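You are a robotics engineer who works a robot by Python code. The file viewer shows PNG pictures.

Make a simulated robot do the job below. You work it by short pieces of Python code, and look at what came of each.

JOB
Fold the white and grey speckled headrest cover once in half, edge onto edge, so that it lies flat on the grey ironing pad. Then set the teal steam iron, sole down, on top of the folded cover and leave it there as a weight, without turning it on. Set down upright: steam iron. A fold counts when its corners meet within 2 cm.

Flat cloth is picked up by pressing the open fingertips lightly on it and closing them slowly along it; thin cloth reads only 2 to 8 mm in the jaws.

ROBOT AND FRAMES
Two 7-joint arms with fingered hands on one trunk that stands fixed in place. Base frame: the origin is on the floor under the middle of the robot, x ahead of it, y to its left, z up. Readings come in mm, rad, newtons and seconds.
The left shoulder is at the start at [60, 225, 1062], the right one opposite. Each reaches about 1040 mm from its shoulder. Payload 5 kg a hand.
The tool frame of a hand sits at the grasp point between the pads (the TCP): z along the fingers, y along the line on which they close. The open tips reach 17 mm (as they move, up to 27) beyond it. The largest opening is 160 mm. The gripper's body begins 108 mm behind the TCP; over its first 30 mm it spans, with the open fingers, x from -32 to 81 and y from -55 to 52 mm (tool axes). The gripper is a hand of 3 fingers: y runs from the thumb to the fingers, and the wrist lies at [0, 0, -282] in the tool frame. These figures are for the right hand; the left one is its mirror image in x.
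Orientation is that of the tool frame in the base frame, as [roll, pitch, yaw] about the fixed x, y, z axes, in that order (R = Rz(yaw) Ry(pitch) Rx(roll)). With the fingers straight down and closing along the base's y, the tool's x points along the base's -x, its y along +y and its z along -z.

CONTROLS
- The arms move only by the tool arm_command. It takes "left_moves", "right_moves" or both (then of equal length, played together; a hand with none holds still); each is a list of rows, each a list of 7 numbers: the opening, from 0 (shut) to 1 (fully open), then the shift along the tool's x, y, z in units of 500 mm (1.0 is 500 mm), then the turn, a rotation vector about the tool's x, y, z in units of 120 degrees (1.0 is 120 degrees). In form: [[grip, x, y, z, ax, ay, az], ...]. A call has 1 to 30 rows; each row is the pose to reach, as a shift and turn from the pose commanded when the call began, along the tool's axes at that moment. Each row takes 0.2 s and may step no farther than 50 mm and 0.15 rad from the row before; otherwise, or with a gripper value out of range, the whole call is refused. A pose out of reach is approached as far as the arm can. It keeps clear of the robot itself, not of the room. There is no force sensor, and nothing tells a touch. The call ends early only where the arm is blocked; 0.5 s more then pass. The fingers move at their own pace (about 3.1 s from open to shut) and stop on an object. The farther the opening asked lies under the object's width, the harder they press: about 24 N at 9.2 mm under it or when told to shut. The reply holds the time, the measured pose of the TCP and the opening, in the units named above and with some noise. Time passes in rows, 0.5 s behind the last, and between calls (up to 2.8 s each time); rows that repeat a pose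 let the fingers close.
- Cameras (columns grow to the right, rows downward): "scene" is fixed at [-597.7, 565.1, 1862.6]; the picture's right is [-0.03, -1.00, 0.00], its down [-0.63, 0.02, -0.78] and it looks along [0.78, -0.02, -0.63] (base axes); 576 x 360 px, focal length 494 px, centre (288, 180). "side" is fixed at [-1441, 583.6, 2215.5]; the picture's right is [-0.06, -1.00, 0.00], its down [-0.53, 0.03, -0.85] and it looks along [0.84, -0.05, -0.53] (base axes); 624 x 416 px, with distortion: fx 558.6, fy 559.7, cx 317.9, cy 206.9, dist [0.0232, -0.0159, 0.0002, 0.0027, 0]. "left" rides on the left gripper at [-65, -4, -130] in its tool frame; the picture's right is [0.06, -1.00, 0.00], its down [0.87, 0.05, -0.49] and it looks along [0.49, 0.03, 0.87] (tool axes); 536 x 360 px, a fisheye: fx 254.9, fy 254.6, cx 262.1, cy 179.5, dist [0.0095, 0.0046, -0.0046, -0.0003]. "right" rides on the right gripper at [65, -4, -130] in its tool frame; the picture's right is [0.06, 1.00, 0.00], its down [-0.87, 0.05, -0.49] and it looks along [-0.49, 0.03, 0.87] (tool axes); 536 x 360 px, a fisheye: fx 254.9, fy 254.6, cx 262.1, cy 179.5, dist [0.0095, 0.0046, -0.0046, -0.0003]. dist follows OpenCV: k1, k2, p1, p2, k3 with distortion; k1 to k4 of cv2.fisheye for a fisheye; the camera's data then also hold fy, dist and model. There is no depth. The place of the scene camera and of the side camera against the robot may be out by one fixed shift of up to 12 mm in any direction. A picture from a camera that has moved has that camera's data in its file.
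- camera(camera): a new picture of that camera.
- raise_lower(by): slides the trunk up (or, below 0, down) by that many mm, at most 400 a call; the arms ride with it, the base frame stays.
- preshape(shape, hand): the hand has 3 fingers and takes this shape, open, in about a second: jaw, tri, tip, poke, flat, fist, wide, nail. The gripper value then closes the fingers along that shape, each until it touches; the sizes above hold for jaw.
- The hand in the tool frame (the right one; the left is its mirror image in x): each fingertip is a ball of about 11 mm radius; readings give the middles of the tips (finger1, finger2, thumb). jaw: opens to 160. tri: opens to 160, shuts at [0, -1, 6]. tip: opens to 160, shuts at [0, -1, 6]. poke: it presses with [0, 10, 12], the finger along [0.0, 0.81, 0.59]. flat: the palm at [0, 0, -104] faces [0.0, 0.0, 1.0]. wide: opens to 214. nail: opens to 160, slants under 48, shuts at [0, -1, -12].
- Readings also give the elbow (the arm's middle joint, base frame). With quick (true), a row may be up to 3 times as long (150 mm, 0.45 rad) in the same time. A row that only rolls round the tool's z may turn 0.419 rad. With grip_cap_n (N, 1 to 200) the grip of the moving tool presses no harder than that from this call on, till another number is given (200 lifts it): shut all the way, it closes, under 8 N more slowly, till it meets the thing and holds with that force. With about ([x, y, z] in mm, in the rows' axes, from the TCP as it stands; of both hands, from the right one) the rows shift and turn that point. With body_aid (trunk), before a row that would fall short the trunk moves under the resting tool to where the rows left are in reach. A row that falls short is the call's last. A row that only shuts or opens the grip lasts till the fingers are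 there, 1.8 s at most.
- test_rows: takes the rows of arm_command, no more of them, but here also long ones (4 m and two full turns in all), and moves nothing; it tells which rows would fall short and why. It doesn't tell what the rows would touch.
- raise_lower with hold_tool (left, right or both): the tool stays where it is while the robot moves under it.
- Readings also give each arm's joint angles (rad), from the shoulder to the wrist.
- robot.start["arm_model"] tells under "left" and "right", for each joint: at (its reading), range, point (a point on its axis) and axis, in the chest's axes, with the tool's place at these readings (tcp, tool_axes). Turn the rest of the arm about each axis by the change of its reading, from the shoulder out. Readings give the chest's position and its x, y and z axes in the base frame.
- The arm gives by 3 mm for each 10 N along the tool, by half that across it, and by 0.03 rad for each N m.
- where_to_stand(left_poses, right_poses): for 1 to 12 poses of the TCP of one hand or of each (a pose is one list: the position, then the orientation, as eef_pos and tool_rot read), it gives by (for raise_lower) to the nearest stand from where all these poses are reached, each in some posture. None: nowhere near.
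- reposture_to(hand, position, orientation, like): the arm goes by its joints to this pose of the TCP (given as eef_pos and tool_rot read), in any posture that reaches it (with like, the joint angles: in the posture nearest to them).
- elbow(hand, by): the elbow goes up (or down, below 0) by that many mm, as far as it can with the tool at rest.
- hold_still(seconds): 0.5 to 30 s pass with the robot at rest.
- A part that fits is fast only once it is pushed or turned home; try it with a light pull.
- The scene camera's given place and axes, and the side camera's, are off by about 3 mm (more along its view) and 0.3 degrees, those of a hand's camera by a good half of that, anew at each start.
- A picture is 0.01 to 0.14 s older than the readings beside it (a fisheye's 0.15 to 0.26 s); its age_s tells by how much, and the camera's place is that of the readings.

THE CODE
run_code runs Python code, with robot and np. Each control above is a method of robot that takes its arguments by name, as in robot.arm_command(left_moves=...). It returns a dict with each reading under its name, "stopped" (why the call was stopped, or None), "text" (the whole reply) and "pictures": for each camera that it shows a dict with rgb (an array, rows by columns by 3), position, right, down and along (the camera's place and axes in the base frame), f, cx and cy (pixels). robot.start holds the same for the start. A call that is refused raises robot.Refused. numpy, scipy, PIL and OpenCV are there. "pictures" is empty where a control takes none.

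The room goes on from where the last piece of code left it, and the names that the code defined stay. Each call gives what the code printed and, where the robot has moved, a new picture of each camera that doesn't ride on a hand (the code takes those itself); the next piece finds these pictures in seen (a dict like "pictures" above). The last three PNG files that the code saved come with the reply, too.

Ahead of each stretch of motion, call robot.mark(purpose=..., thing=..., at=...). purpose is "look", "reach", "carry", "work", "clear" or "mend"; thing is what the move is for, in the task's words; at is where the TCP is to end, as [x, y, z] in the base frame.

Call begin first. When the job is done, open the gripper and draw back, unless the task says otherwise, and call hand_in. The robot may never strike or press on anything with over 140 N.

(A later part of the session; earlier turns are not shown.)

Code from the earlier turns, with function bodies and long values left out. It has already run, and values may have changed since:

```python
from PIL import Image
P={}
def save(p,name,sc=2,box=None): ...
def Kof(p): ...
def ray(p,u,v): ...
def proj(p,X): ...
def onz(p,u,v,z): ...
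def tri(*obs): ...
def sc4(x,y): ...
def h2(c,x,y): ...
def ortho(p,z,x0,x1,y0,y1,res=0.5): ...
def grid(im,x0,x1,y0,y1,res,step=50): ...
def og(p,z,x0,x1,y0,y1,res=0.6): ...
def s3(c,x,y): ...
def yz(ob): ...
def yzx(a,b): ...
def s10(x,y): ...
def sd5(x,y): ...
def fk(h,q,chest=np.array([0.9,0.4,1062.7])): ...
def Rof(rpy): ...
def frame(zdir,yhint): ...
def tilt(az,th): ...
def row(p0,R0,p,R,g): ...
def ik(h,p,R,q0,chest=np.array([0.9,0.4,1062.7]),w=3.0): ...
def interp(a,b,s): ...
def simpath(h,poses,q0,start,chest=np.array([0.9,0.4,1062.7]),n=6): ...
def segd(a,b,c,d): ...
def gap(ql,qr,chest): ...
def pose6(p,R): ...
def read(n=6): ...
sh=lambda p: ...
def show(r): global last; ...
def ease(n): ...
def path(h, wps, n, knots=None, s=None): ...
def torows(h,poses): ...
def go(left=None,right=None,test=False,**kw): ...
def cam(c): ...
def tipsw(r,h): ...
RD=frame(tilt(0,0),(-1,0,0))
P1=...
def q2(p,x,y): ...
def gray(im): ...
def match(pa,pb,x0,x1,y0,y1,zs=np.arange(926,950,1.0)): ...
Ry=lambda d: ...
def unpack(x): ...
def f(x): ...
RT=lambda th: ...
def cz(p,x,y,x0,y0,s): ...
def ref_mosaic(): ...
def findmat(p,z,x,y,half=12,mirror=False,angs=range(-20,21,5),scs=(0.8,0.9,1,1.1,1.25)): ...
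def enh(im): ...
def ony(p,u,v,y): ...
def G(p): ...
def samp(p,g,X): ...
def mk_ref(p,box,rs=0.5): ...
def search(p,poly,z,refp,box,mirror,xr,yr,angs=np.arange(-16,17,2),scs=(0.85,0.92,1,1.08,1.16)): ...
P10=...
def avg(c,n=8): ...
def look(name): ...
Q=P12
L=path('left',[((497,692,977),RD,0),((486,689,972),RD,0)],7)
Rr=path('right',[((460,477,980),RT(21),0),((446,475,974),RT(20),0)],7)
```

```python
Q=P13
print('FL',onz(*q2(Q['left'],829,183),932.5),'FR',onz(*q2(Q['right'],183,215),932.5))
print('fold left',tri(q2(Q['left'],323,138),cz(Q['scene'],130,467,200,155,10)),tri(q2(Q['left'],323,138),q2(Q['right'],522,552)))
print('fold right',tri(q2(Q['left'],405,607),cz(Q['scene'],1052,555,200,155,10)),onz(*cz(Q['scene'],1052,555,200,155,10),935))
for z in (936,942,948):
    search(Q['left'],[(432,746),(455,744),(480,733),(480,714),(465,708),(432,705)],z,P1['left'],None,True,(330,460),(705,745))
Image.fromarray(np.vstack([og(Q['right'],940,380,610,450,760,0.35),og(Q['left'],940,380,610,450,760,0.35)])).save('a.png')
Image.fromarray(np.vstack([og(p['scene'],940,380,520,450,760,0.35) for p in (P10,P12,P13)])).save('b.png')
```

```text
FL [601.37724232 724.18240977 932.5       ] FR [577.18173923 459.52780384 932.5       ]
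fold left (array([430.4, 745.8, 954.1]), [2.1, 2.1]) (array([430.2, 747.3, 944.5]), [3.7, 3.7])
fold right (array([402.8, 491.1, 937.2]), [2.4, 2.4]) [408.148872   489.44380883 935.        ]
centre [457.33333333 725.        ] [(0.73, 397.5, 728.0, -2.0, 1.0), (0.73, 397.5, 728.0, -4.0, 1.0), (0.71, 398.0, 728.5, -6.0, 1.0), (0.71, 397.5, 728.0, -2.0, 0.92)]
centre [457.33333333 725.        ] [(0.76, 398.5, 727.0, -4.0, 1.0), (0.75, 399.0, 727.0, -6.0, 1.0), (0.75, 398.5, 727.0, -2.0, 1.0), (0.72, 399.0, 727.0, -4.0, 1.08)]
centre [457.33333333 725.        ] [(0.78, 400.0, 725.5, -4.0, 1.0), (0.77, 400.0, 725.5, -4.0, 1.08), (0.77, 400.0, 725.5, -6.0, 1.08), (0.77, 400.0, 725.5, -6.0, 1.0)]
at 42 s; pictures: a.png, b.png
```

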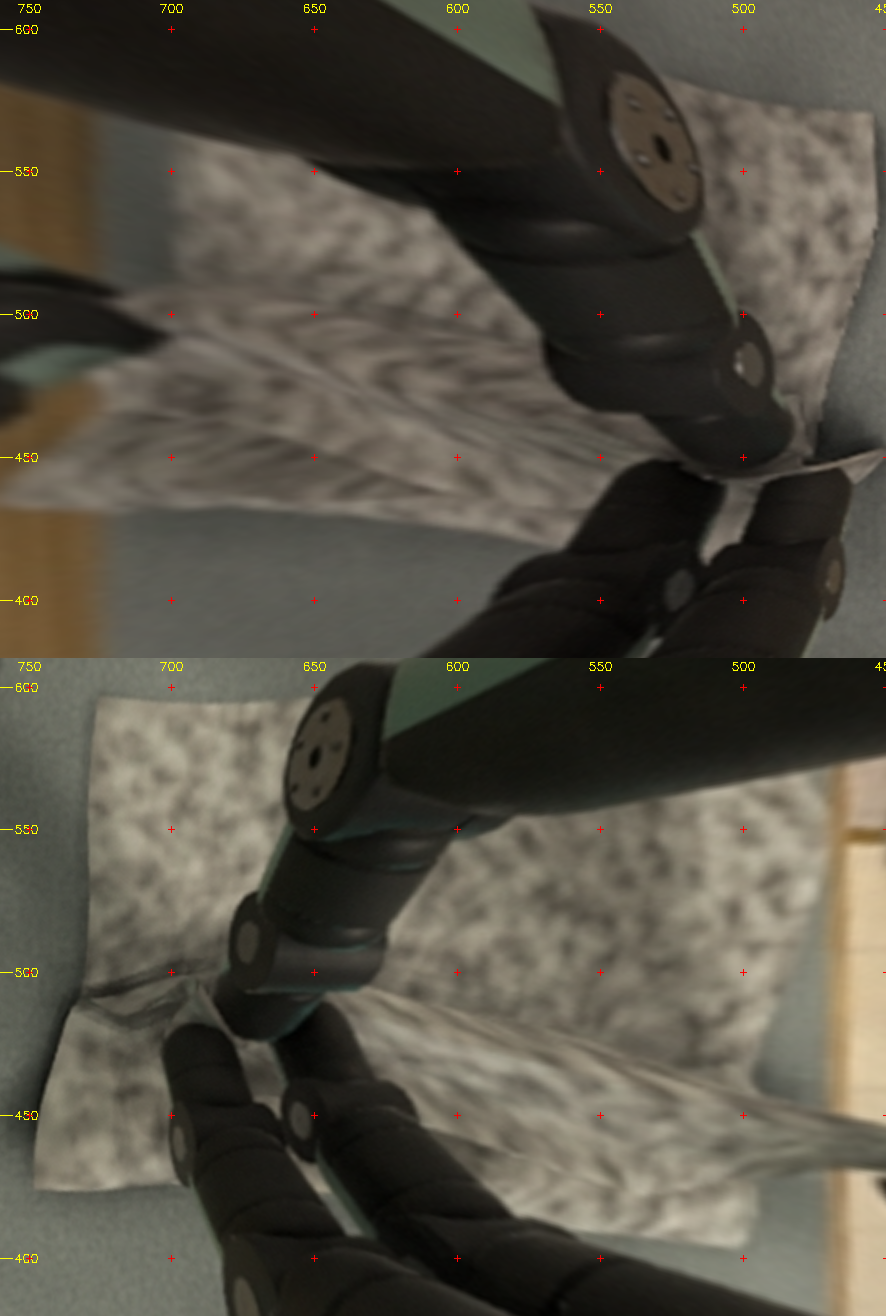

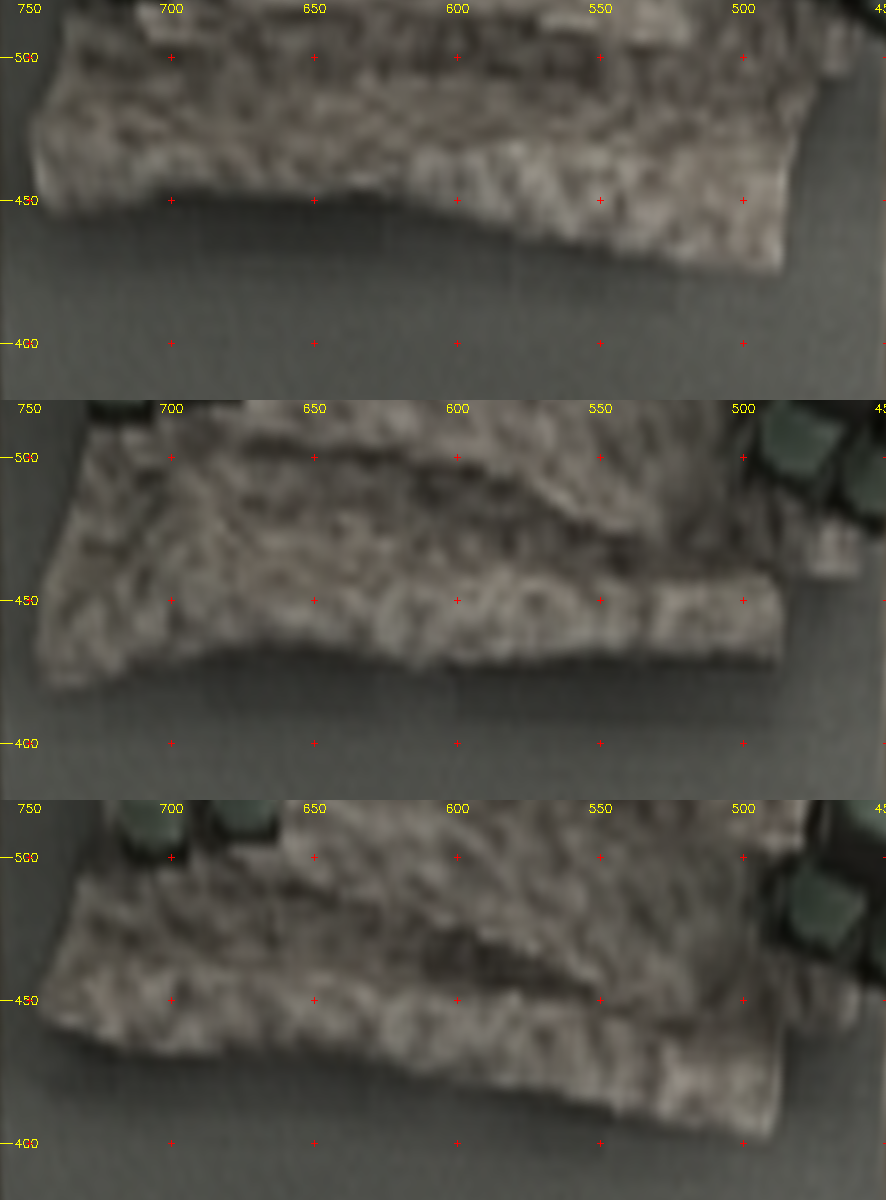

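```python
L=path('left',[((496,690,963),RD,0),((510,692,960),RD,0)],7)
Rr=path('right',[((457,476,965),RT(20),0),((474,477,961),RT(21),0)],7)
if go(L,Rr,test=True):
    robot.mark(purpose='work',thing='headrest cover',at=[510,692,960])
    r=go(L,Rr); look('P14')
```

```text
['every row is in reach']
t 46.6 stopped None chest [0.0, 0.5, 1178.0]
left [510.5, 689.1, 961.1] [3.141, -0.003, -1.576] gap 0.0 tips [[-15.0, 10.7, 6.5], [15.1, 2.7, 4.8], [-0.5, -5.9, 2.6]] 
    q [0.559, 0.644, -0.314, 1.285, -0.382, 1.161, 2.061] elbow [285.3, 473.0, 1406.9]
right [473.3, 477.9, 960.5] [3.135, 0.364, -1.571] gap 2.6 tips [[15.2, 9.0, 4.7], [-15.1, 9.2, 5.7], [-0.1, -8.3, 3.5]] 
    q [-0.799, 1.482, 0.445, 0.738, -0.836, 1.159, -2.314] elbow [331.0, 57.7, 1281.7]
["left joints allow a turn about the tool's z of: [5.411, -1.571]", "right joints allow a turn about the tool's z of: [5.76, -0.698]"]
   left meas-cmd [ 0.5 -2.9  1.1] [-0.003  0.001 -0.005]
   right meas-cmd [-0.7  0.9 -0.5] [-0.003  0.006  0.002]
at 47 s; pictures: scene, side, l.png, r.png, a.png
```

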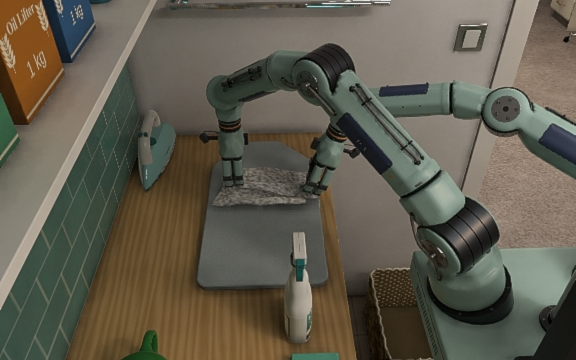

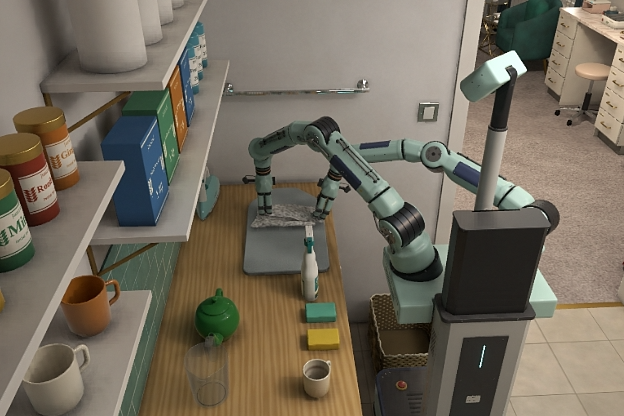

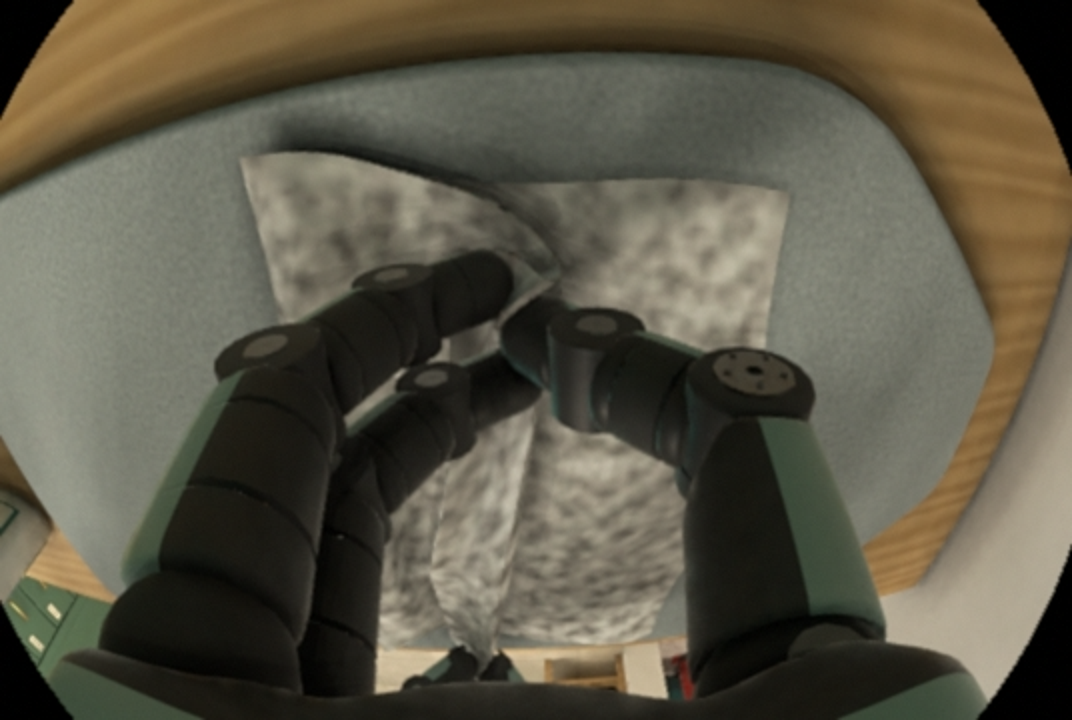

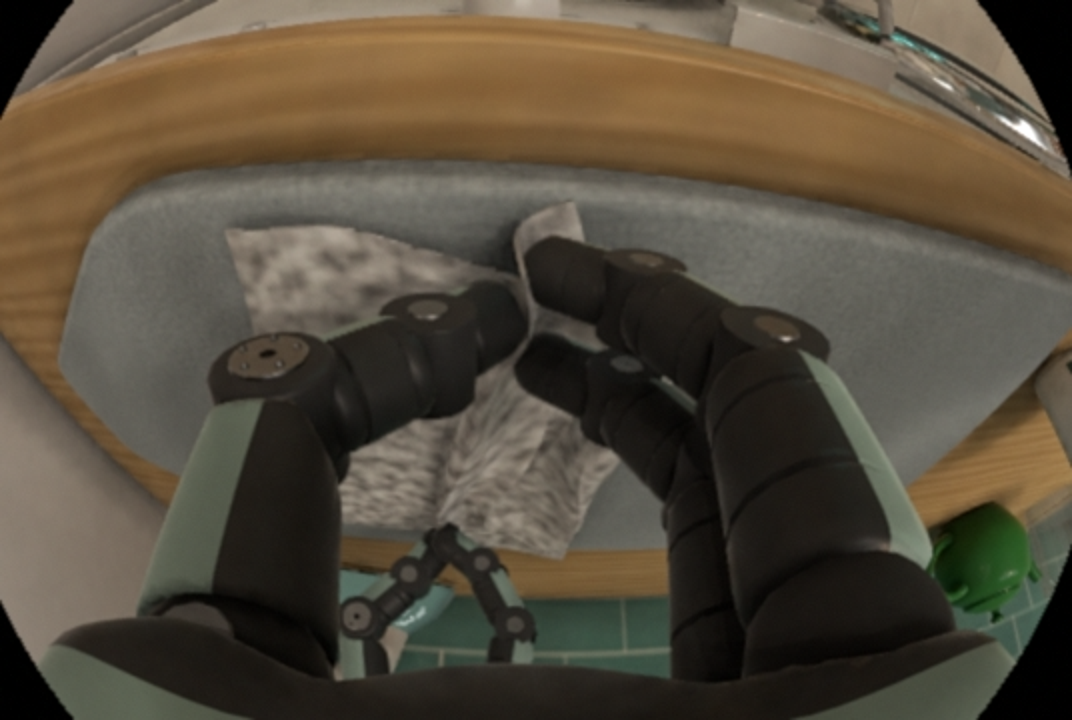

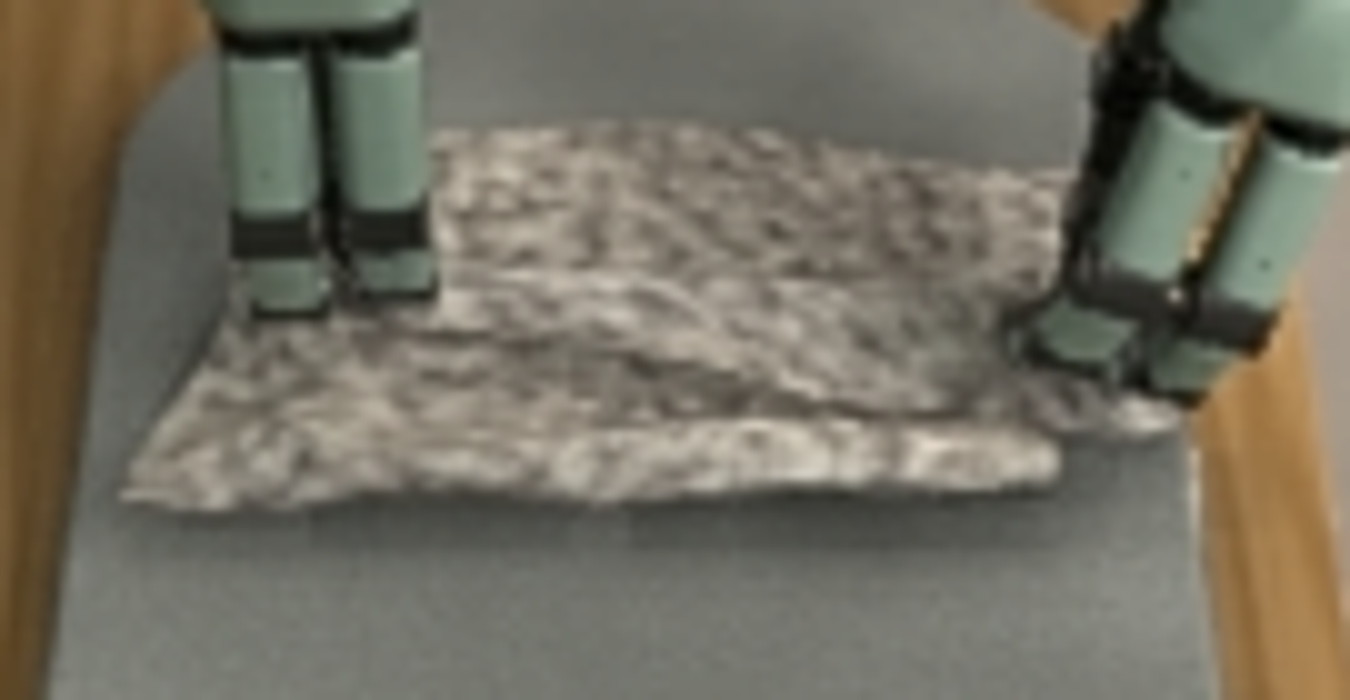

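```python
Q=P14
print('FL',onz(*q2(Q['left'],790,192),932.5),'FR',onz(*q2(Q['right'],224,230),932.5))
print('fold left',tri(q2(Q['left'],240,159),cz(Q['scene'],122,495,200,155,10)),tri(q2(Q['left'],240,159),q2(Q['right'],565,556)))
for z in (936,942,948):
    search(Q['left'],[(432,746),(455,742),(490,728),(490,712),(465,706),(432,705)],z,P1['left'],None,True,(330,460),(705,745))
Image.fromarray(np.vstack([og(Q['right'],940,380,610,450,760,0.35),og(Q['left'],940,380,610,450,760,0.35)])).save('a.png')
```

```text
FL [602.2100862  724.15785414 932.5       ] FR [577.42828847 463.13688931 932.5       ]
fold left (array([427. , 747.9, 946.9]), [1.5, 1.5]) (array([425. , 749. , 940.2]), [2.0, 2.0])
centre [460.66666667 723.16666667] [(0.78, 390.5, 728.0, -8.0, 1.0), (0.77, 390.5, 727.5, -8.0, 0.92), (0.76, 390.5, 728.0, -10.0, 1.0), (0.76, 390.5, 727.5, -6.0, 1.0)]
centre [460.66666667 723.16666667] [(0.75, 392.0, 726.5, -8.0, 1.0), (0.73, 392.0, 726.5, -6.0, 1.0), (0.73, 392.0, 726.5, -10.0, 1.0), (0.72, 392.0, 726.5, -8.0, 0.92)]
centre [460.66666667 723.16666667] [(0.61, 394.0, 725.5, -10.0, 1.0), (0.61, 394.0, 725.0, -8.0, 1.0), (0.6, 394.0, 725.0, -6.0, 1.0), (0.58, 394.5, 725.5, -10.0, 1.08)]
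at 47 s; pictures: a.png
```

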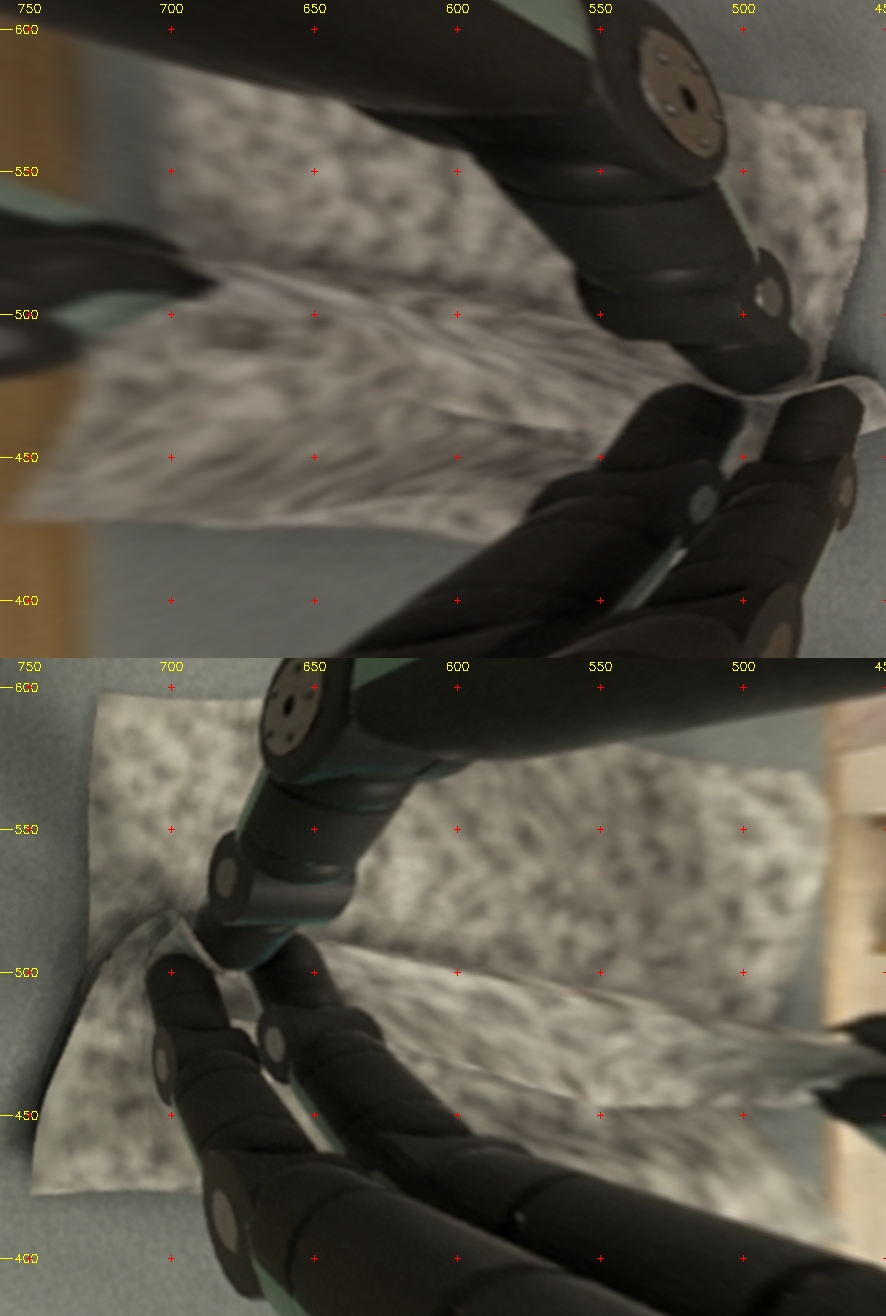

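```python
L=path('left',[((511,708,963),RD,0)],4)
Rr=path('right',[((468,497,967),RT(23),0)],4)
for i in range(1,9):
    z=963+np.interp(i,[0,3,5,7,8],[0,1,12,30,35])
    L.append((np.array([511+0.0*i,708,z]),RD,min(0.4,0.06*i))); Rr.append(Rr[-1])
if go(L,Rr,test=True):
    robot.mark(purpose='clear',thing='headrest cover',at=[511,708,998])
    r=go(L,Rr); look('P15')
```

```text
['every row is in reach']
t 50.7 stopped None chest [0.0, 0.5, 1178.0]
left [510.9, 709.2, 997.9] [-3.141, 0.002, -1.571] gap 62.8 tips [[-14.9, 42.2, 6.5], [14.9, 41.4, 6.0], [0.1, -44.1, 5.9]] 
    q [0.56, 0.628, -0.332, 1.197, -0.41, 1.279, 1.998] elbow [277.5, 470.7, 1411.6]
right [466.5, 495.9, 968.1] [3.138, 0.395, -1.57] gap 2.7 tips [[15.3, 10.2, 5.0], [-14.8, 9.5, 5.8], [-0.1, -8.3, 3.5]] 
    q [-0.822, 1.504, 0.457, 0.688, -0.827, 1.155, -2.316] elbow [324.8, 67.3, 1274.2]
["left joints allow a turn about the tool's z of: [5.236, -1.745]", "right joints allow a turn about the tool's z of: [5.76, -0.698]"]
   left meas-cmd [-0.1  1.2 -0.1] [ 0.002 -0.001 -0.   ]
   right meas-cmd [-1.5 -1.1  1.1] [-0.006  0.003  0.002]
at 51 s; pictures: scene, side, l.png, r.png, a.png
```

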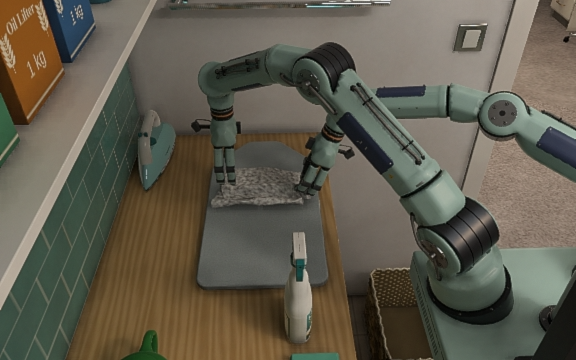

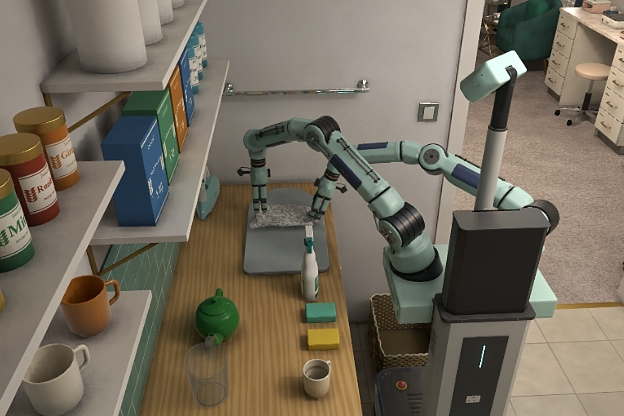

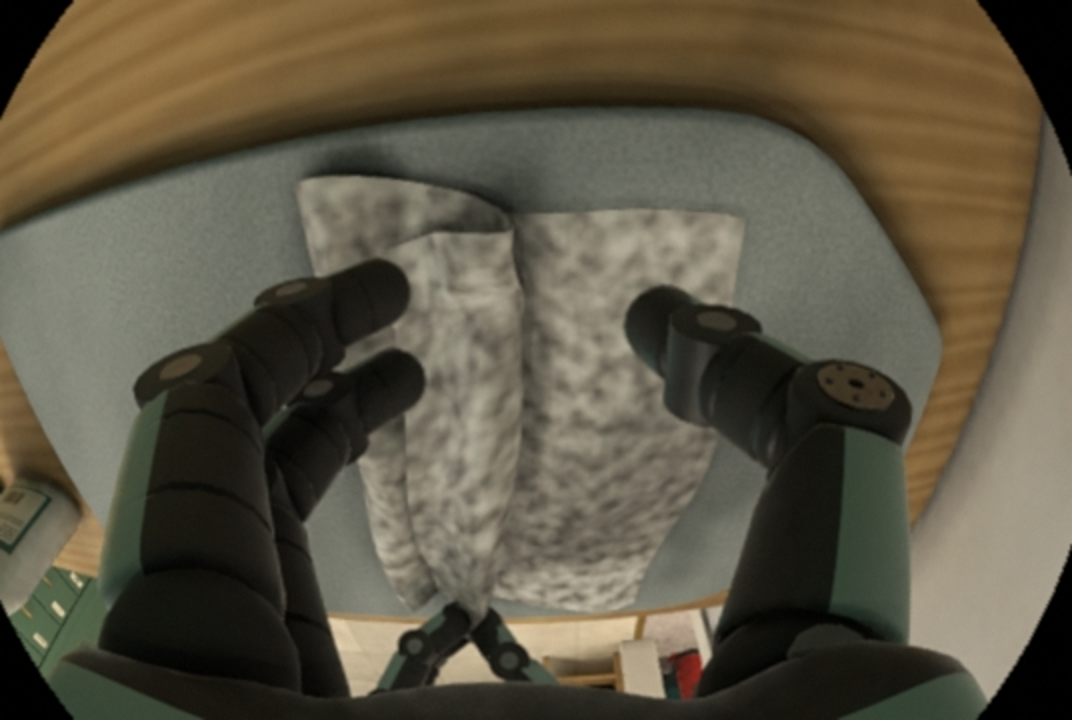

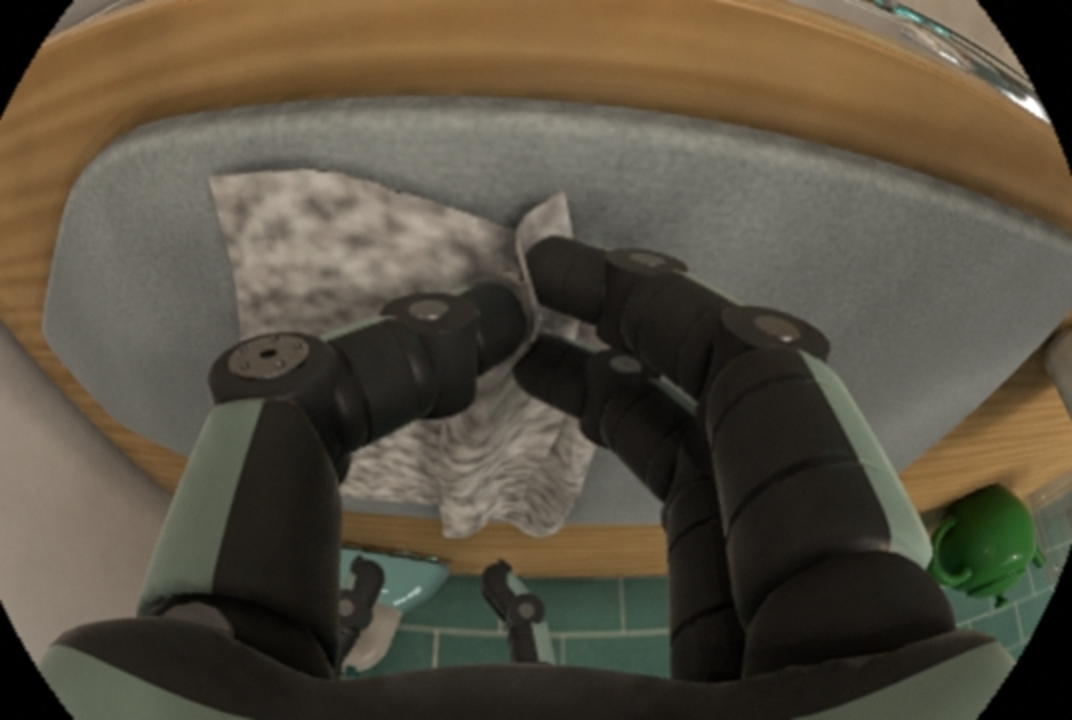

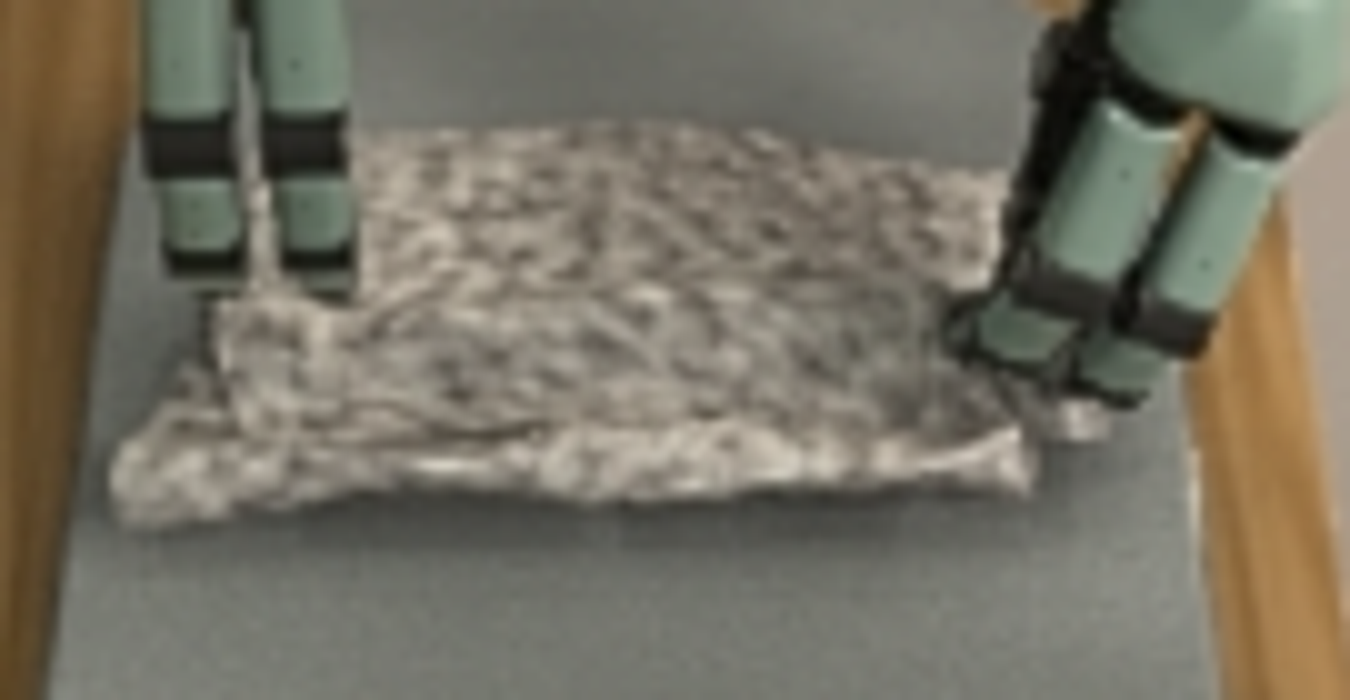

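```python
Rr=path('right',[((458,481,978),RT(21),0),((446,476,973),RT(20),0)],7)
if go(None,Rr,test=True):
    robot.mark(purpose='mend',thing='headrest cover',at=[446,476,973])
    r=go(None,Rr); look('P16')
```

```text
['every row is in reach']
t 54.2 stopped None chest [0.0, 0.6, 1178.0]
left [510.9, 709.3, 997.6] [-3.141, 0.0, -1.571] gap 63.6 tips [[-14.9, 42.2, 6.5], [14.9, 41.4, 6.0], [0.3, -43.8, 5.7]] 
    q [0.56, 0.628, -0.332, 1.197, -0.41, 1.279, 1.997] elbow [279.4, 472.7, 1408.9]
right [446.3, 474.4, 974.4] [3.139, 0.351, -1.571] gap 2.7 tips [[15.3, 10.2, 5.0], [-14.8, 9.5, 5.8], [-0.1, -8.3, 3.5]] 
    q [-0.82, 1.415, 0.433, 0.862, -0.834, 1.117, -2.224] elbow [324.2, 50.6, 1305.7]
["right joints allow a turn about the tool's z of: [5.934, -0.873]"]
   left meas-cmd [-0.1  1.3 -0.4] [-0.    -0.001 -0.   ]
   right meas-cmd [ 0.3 -1.6  1.4] [0.002 0.002 0.001]
at 54 s; pictures: scene, side, l.png, r.png, a.png
```

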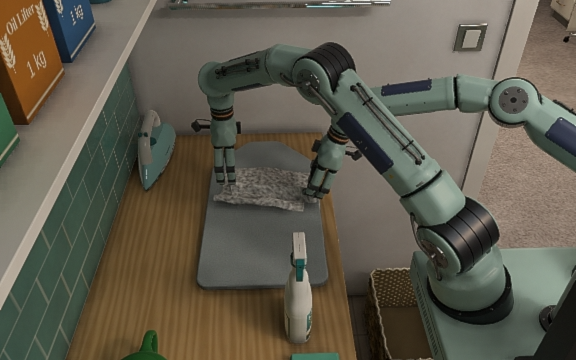

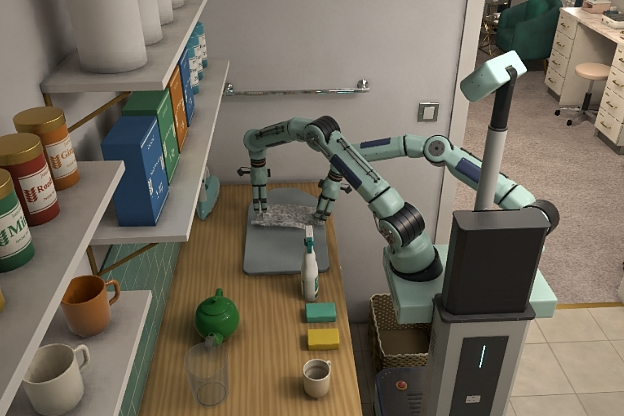

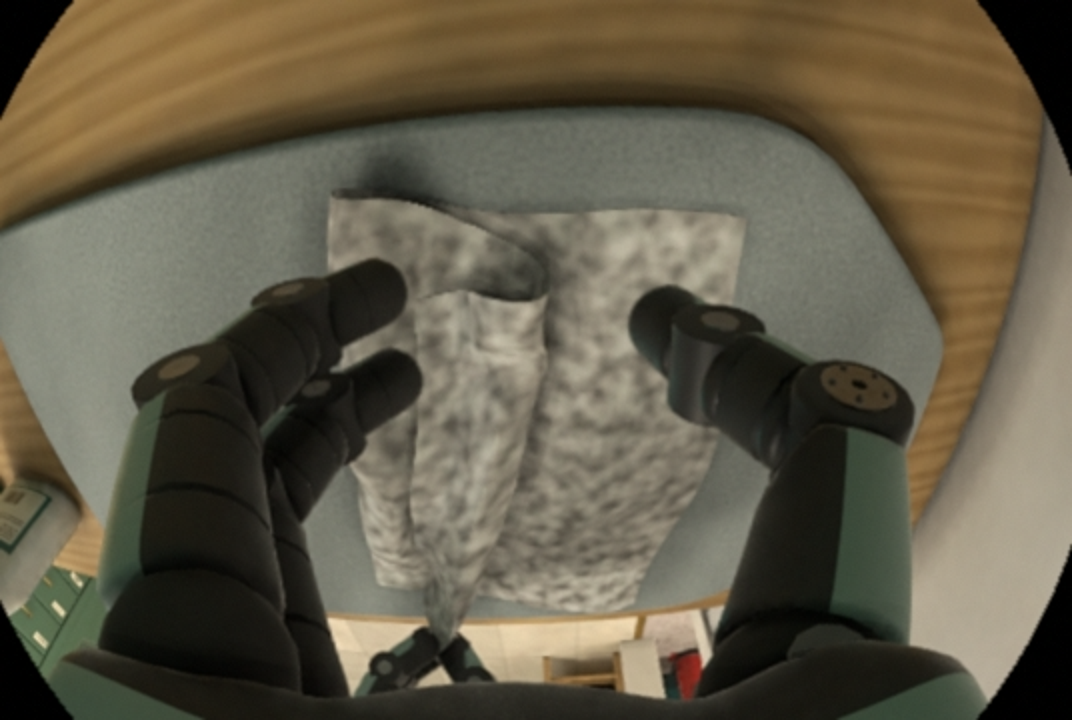

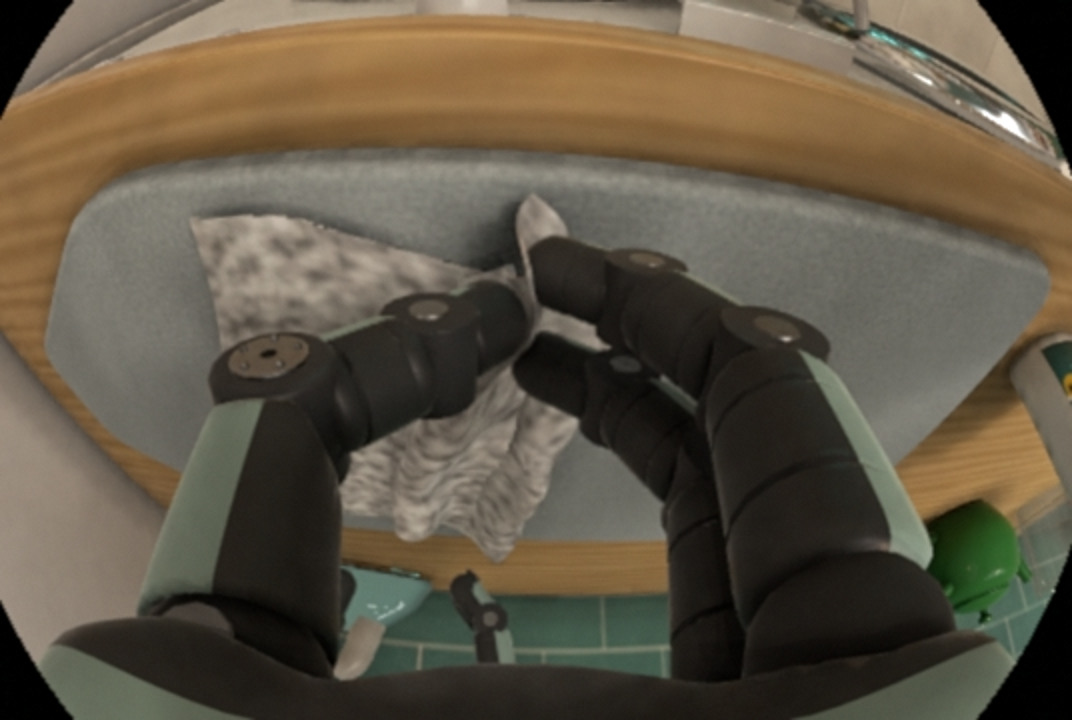

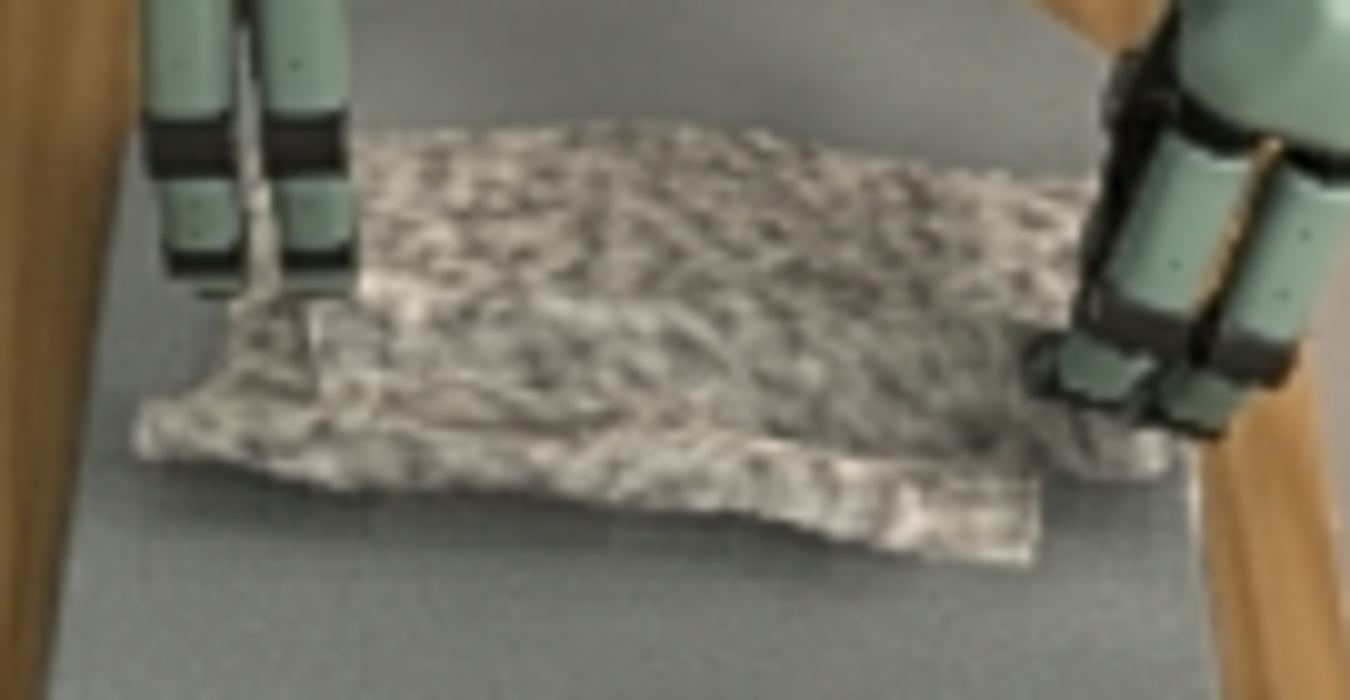

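```python
Rr=path('right',[((453,490,968),RT(22),0)],4)
for i in range(1,9):
    z=968+np.interp(i,[0,3,5,7,8],[0,1,12,30,35])
    Rr.append((np.array([453,490,z]),RT(22+3*(z-968)/35),min(0.4,0.06*i)))
if go(None,Rr,test=True):
    robot.mark(purpose='clear',thing='headrest cover',at=[453,490,1003])
    r=go(None,Rr); look('P17')
```

```text
['every row is in reach']
t 58.4 stopped None chest [0.1, 0.3, 1178.0]
left [510.9, 709.0, 997.8] [-3.141, 0.0, -1.571] gap 63.6 tips [[-14.9, 42.2, 6.5], [14.9, 41.4, 6.0], [0.3, -43.8, 5.7]] 
    q [0.56, 0.628, -0.332, 1.197, -0.41, 1.279, 1.997] elbow [279.4, 472.7, 1408.9]
right [453.4, 489.6, 1003.1] [-3.14, 0.432, -1.567] gap 63.1 tips [[14.7, 41.5, 5.9], [-15.4, 41.6, 5.8], [-0.1, -44.3, 5.8]] 
    q [-0.799, 1.386, 0.468, 0.871, -0.812, 1.061, -2.224] elbow [327.5, 43.2, 1318.1]
["right joints allow a turn about the tool's z of: [5.934, -0.873]"]
   left meas-cmd [-0.1  1.  -0.2] [-0.    -0.001 -0.   ]
   right meas-cmd [ 0.4 -0.4  0.1] [-0.004 -0.001  0.003]
at 58 s; pictures: scene, side, l.png, r.png, a.png
```

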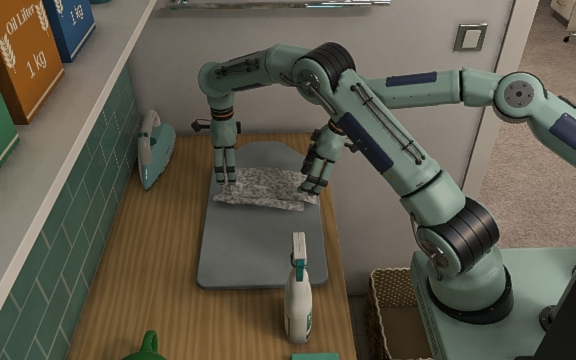

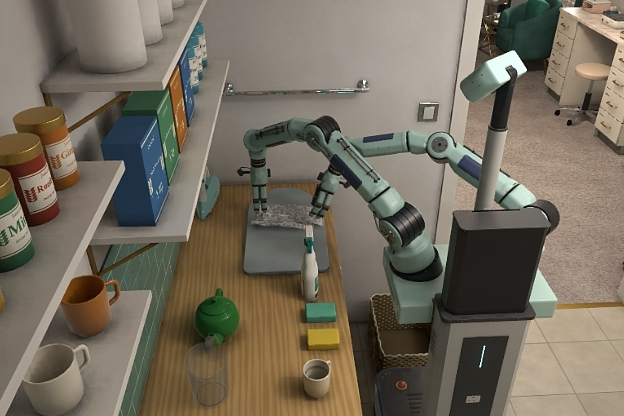

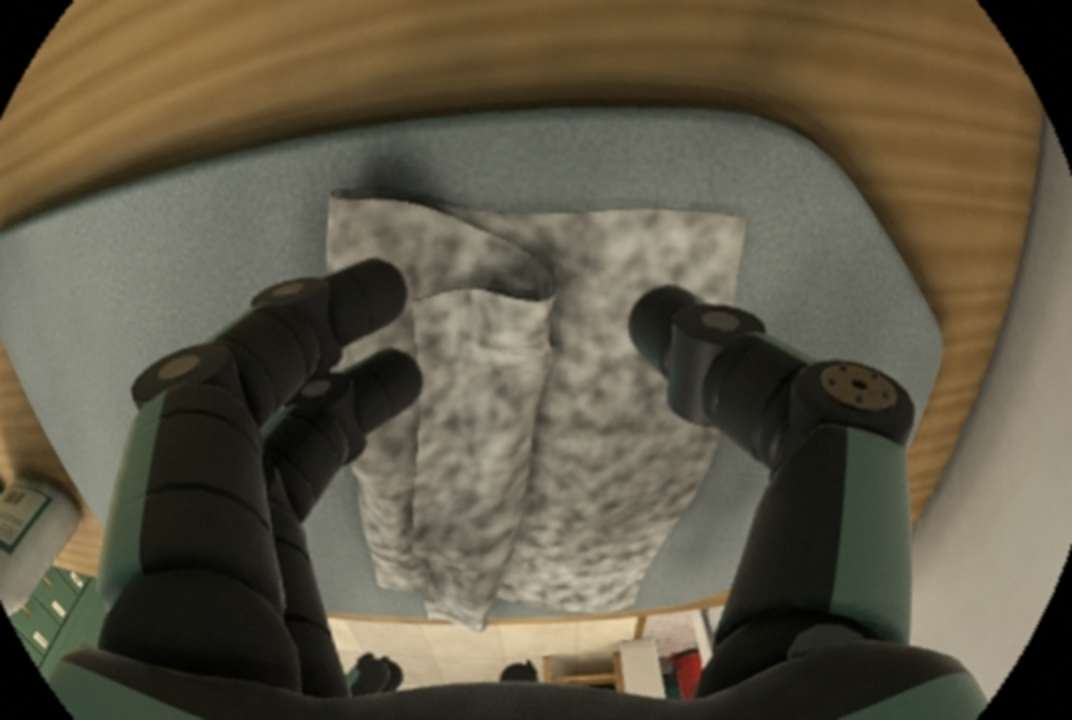

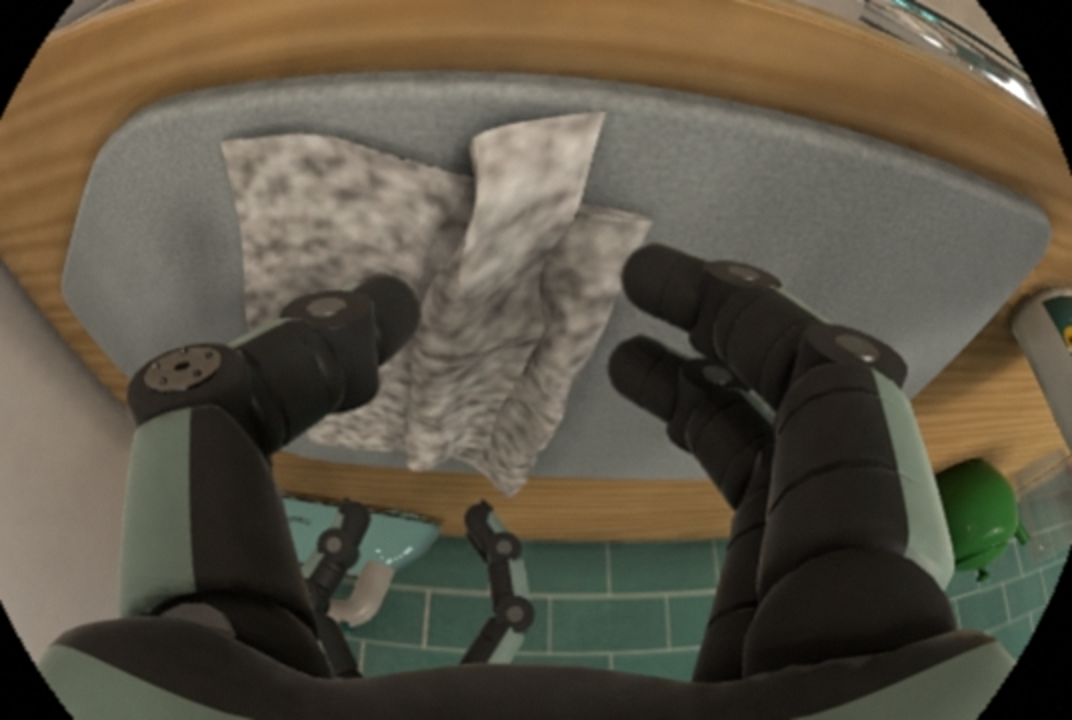

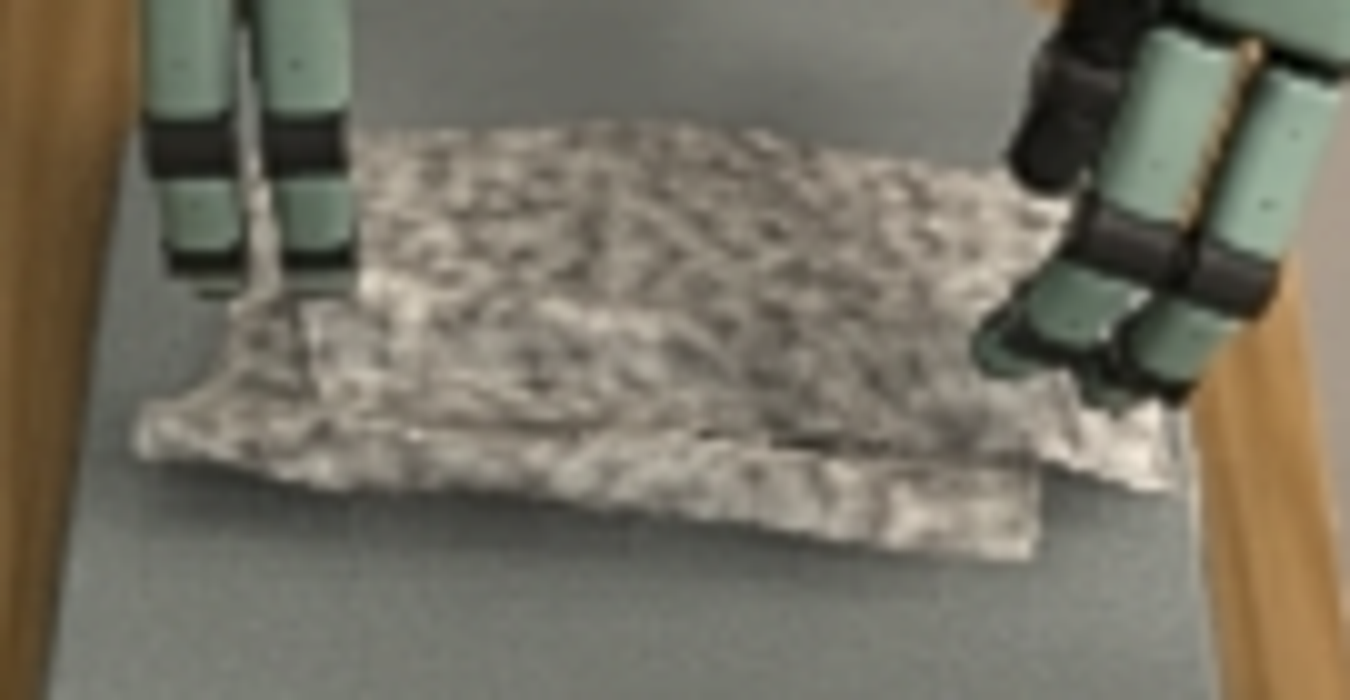

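```python
Q=P17
s10=lambda x,y: cz(Q['scene'],x,y,200,155,10)
print('FL',onz(*q2(Q['left'],745,217),932.5),'FR',onz(*q2(Q['right'],222,142),932.5))
print('NR',tri(q2(Q['right'],604,113),s10(1172,490)),tri(q2(Q['right'],604,113),q2(Q['left'],428,616)))
print('flap right apex',tri(q2(Q['right'],473,138),q2(Q['left'],483,631)))
print('NL',tri(q2(Q['left'],415,300),s10(322,395)))
print('flap left apex',tri(q2(Q['left'],550,300),s10(305,305)),tri(q2(Q['left'],550,300),q2(Q['right'],415,470)))
print('crease left',tri(q2(Q['left'],330,197),s10(135,420)),tri(q2(Q['left'],330,197),q2(Q['right'],510,495)))
print('crease right',tri(q2(Q['right'],652,220),s10(1030,558)),tri(q2(Q['right'],652,220),q2(Q['left'],378,584)))
Image.fromarray(np.vstack([og(Q['right'],940,380,610,430,760,0.35),og(Q['left'],940,380,610,430,760,0.35)])).save('a.png')
save(Q['left'],'l.png',6,(150,80,380,330)); save(Q['right'],'r.png',6,(100,45,340,260))
```

```text
FL [601.20011744 724.02445655 932.5       ] FR [575.86921409 465.95993183 932.5       ]
NR (array([431.5, 453.4, 936.4]), [1.3, 1.3]) (array([427. , 455.4, 931. ]), [3.2, 3.2])
flap right apex (array([469.3, 460.2, 947. ]), [4.2, 4.2])
NL (array([466.3, 696.4, 946.5]), [3.2, 3.2])
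flap left apex (array([516.6, 698.3, 942.7]), [4.0, 4.0]) (array([518.1, 701.3, 959.4]), [0.2, 0.2])
crease left (array([444. , 744.7, 959.2]), [1.7, 1.7]) (array([447.5, 745.9, 958.2]), [3.9, 3.9])
crease right (array([404.9, 495.7, 937. ]), [0.0, 0.0]) (array([401.1, 499.1, 933.9]), [2.6, 2.6])
at 58 s; pictures: a.png, l.png, r.png
```

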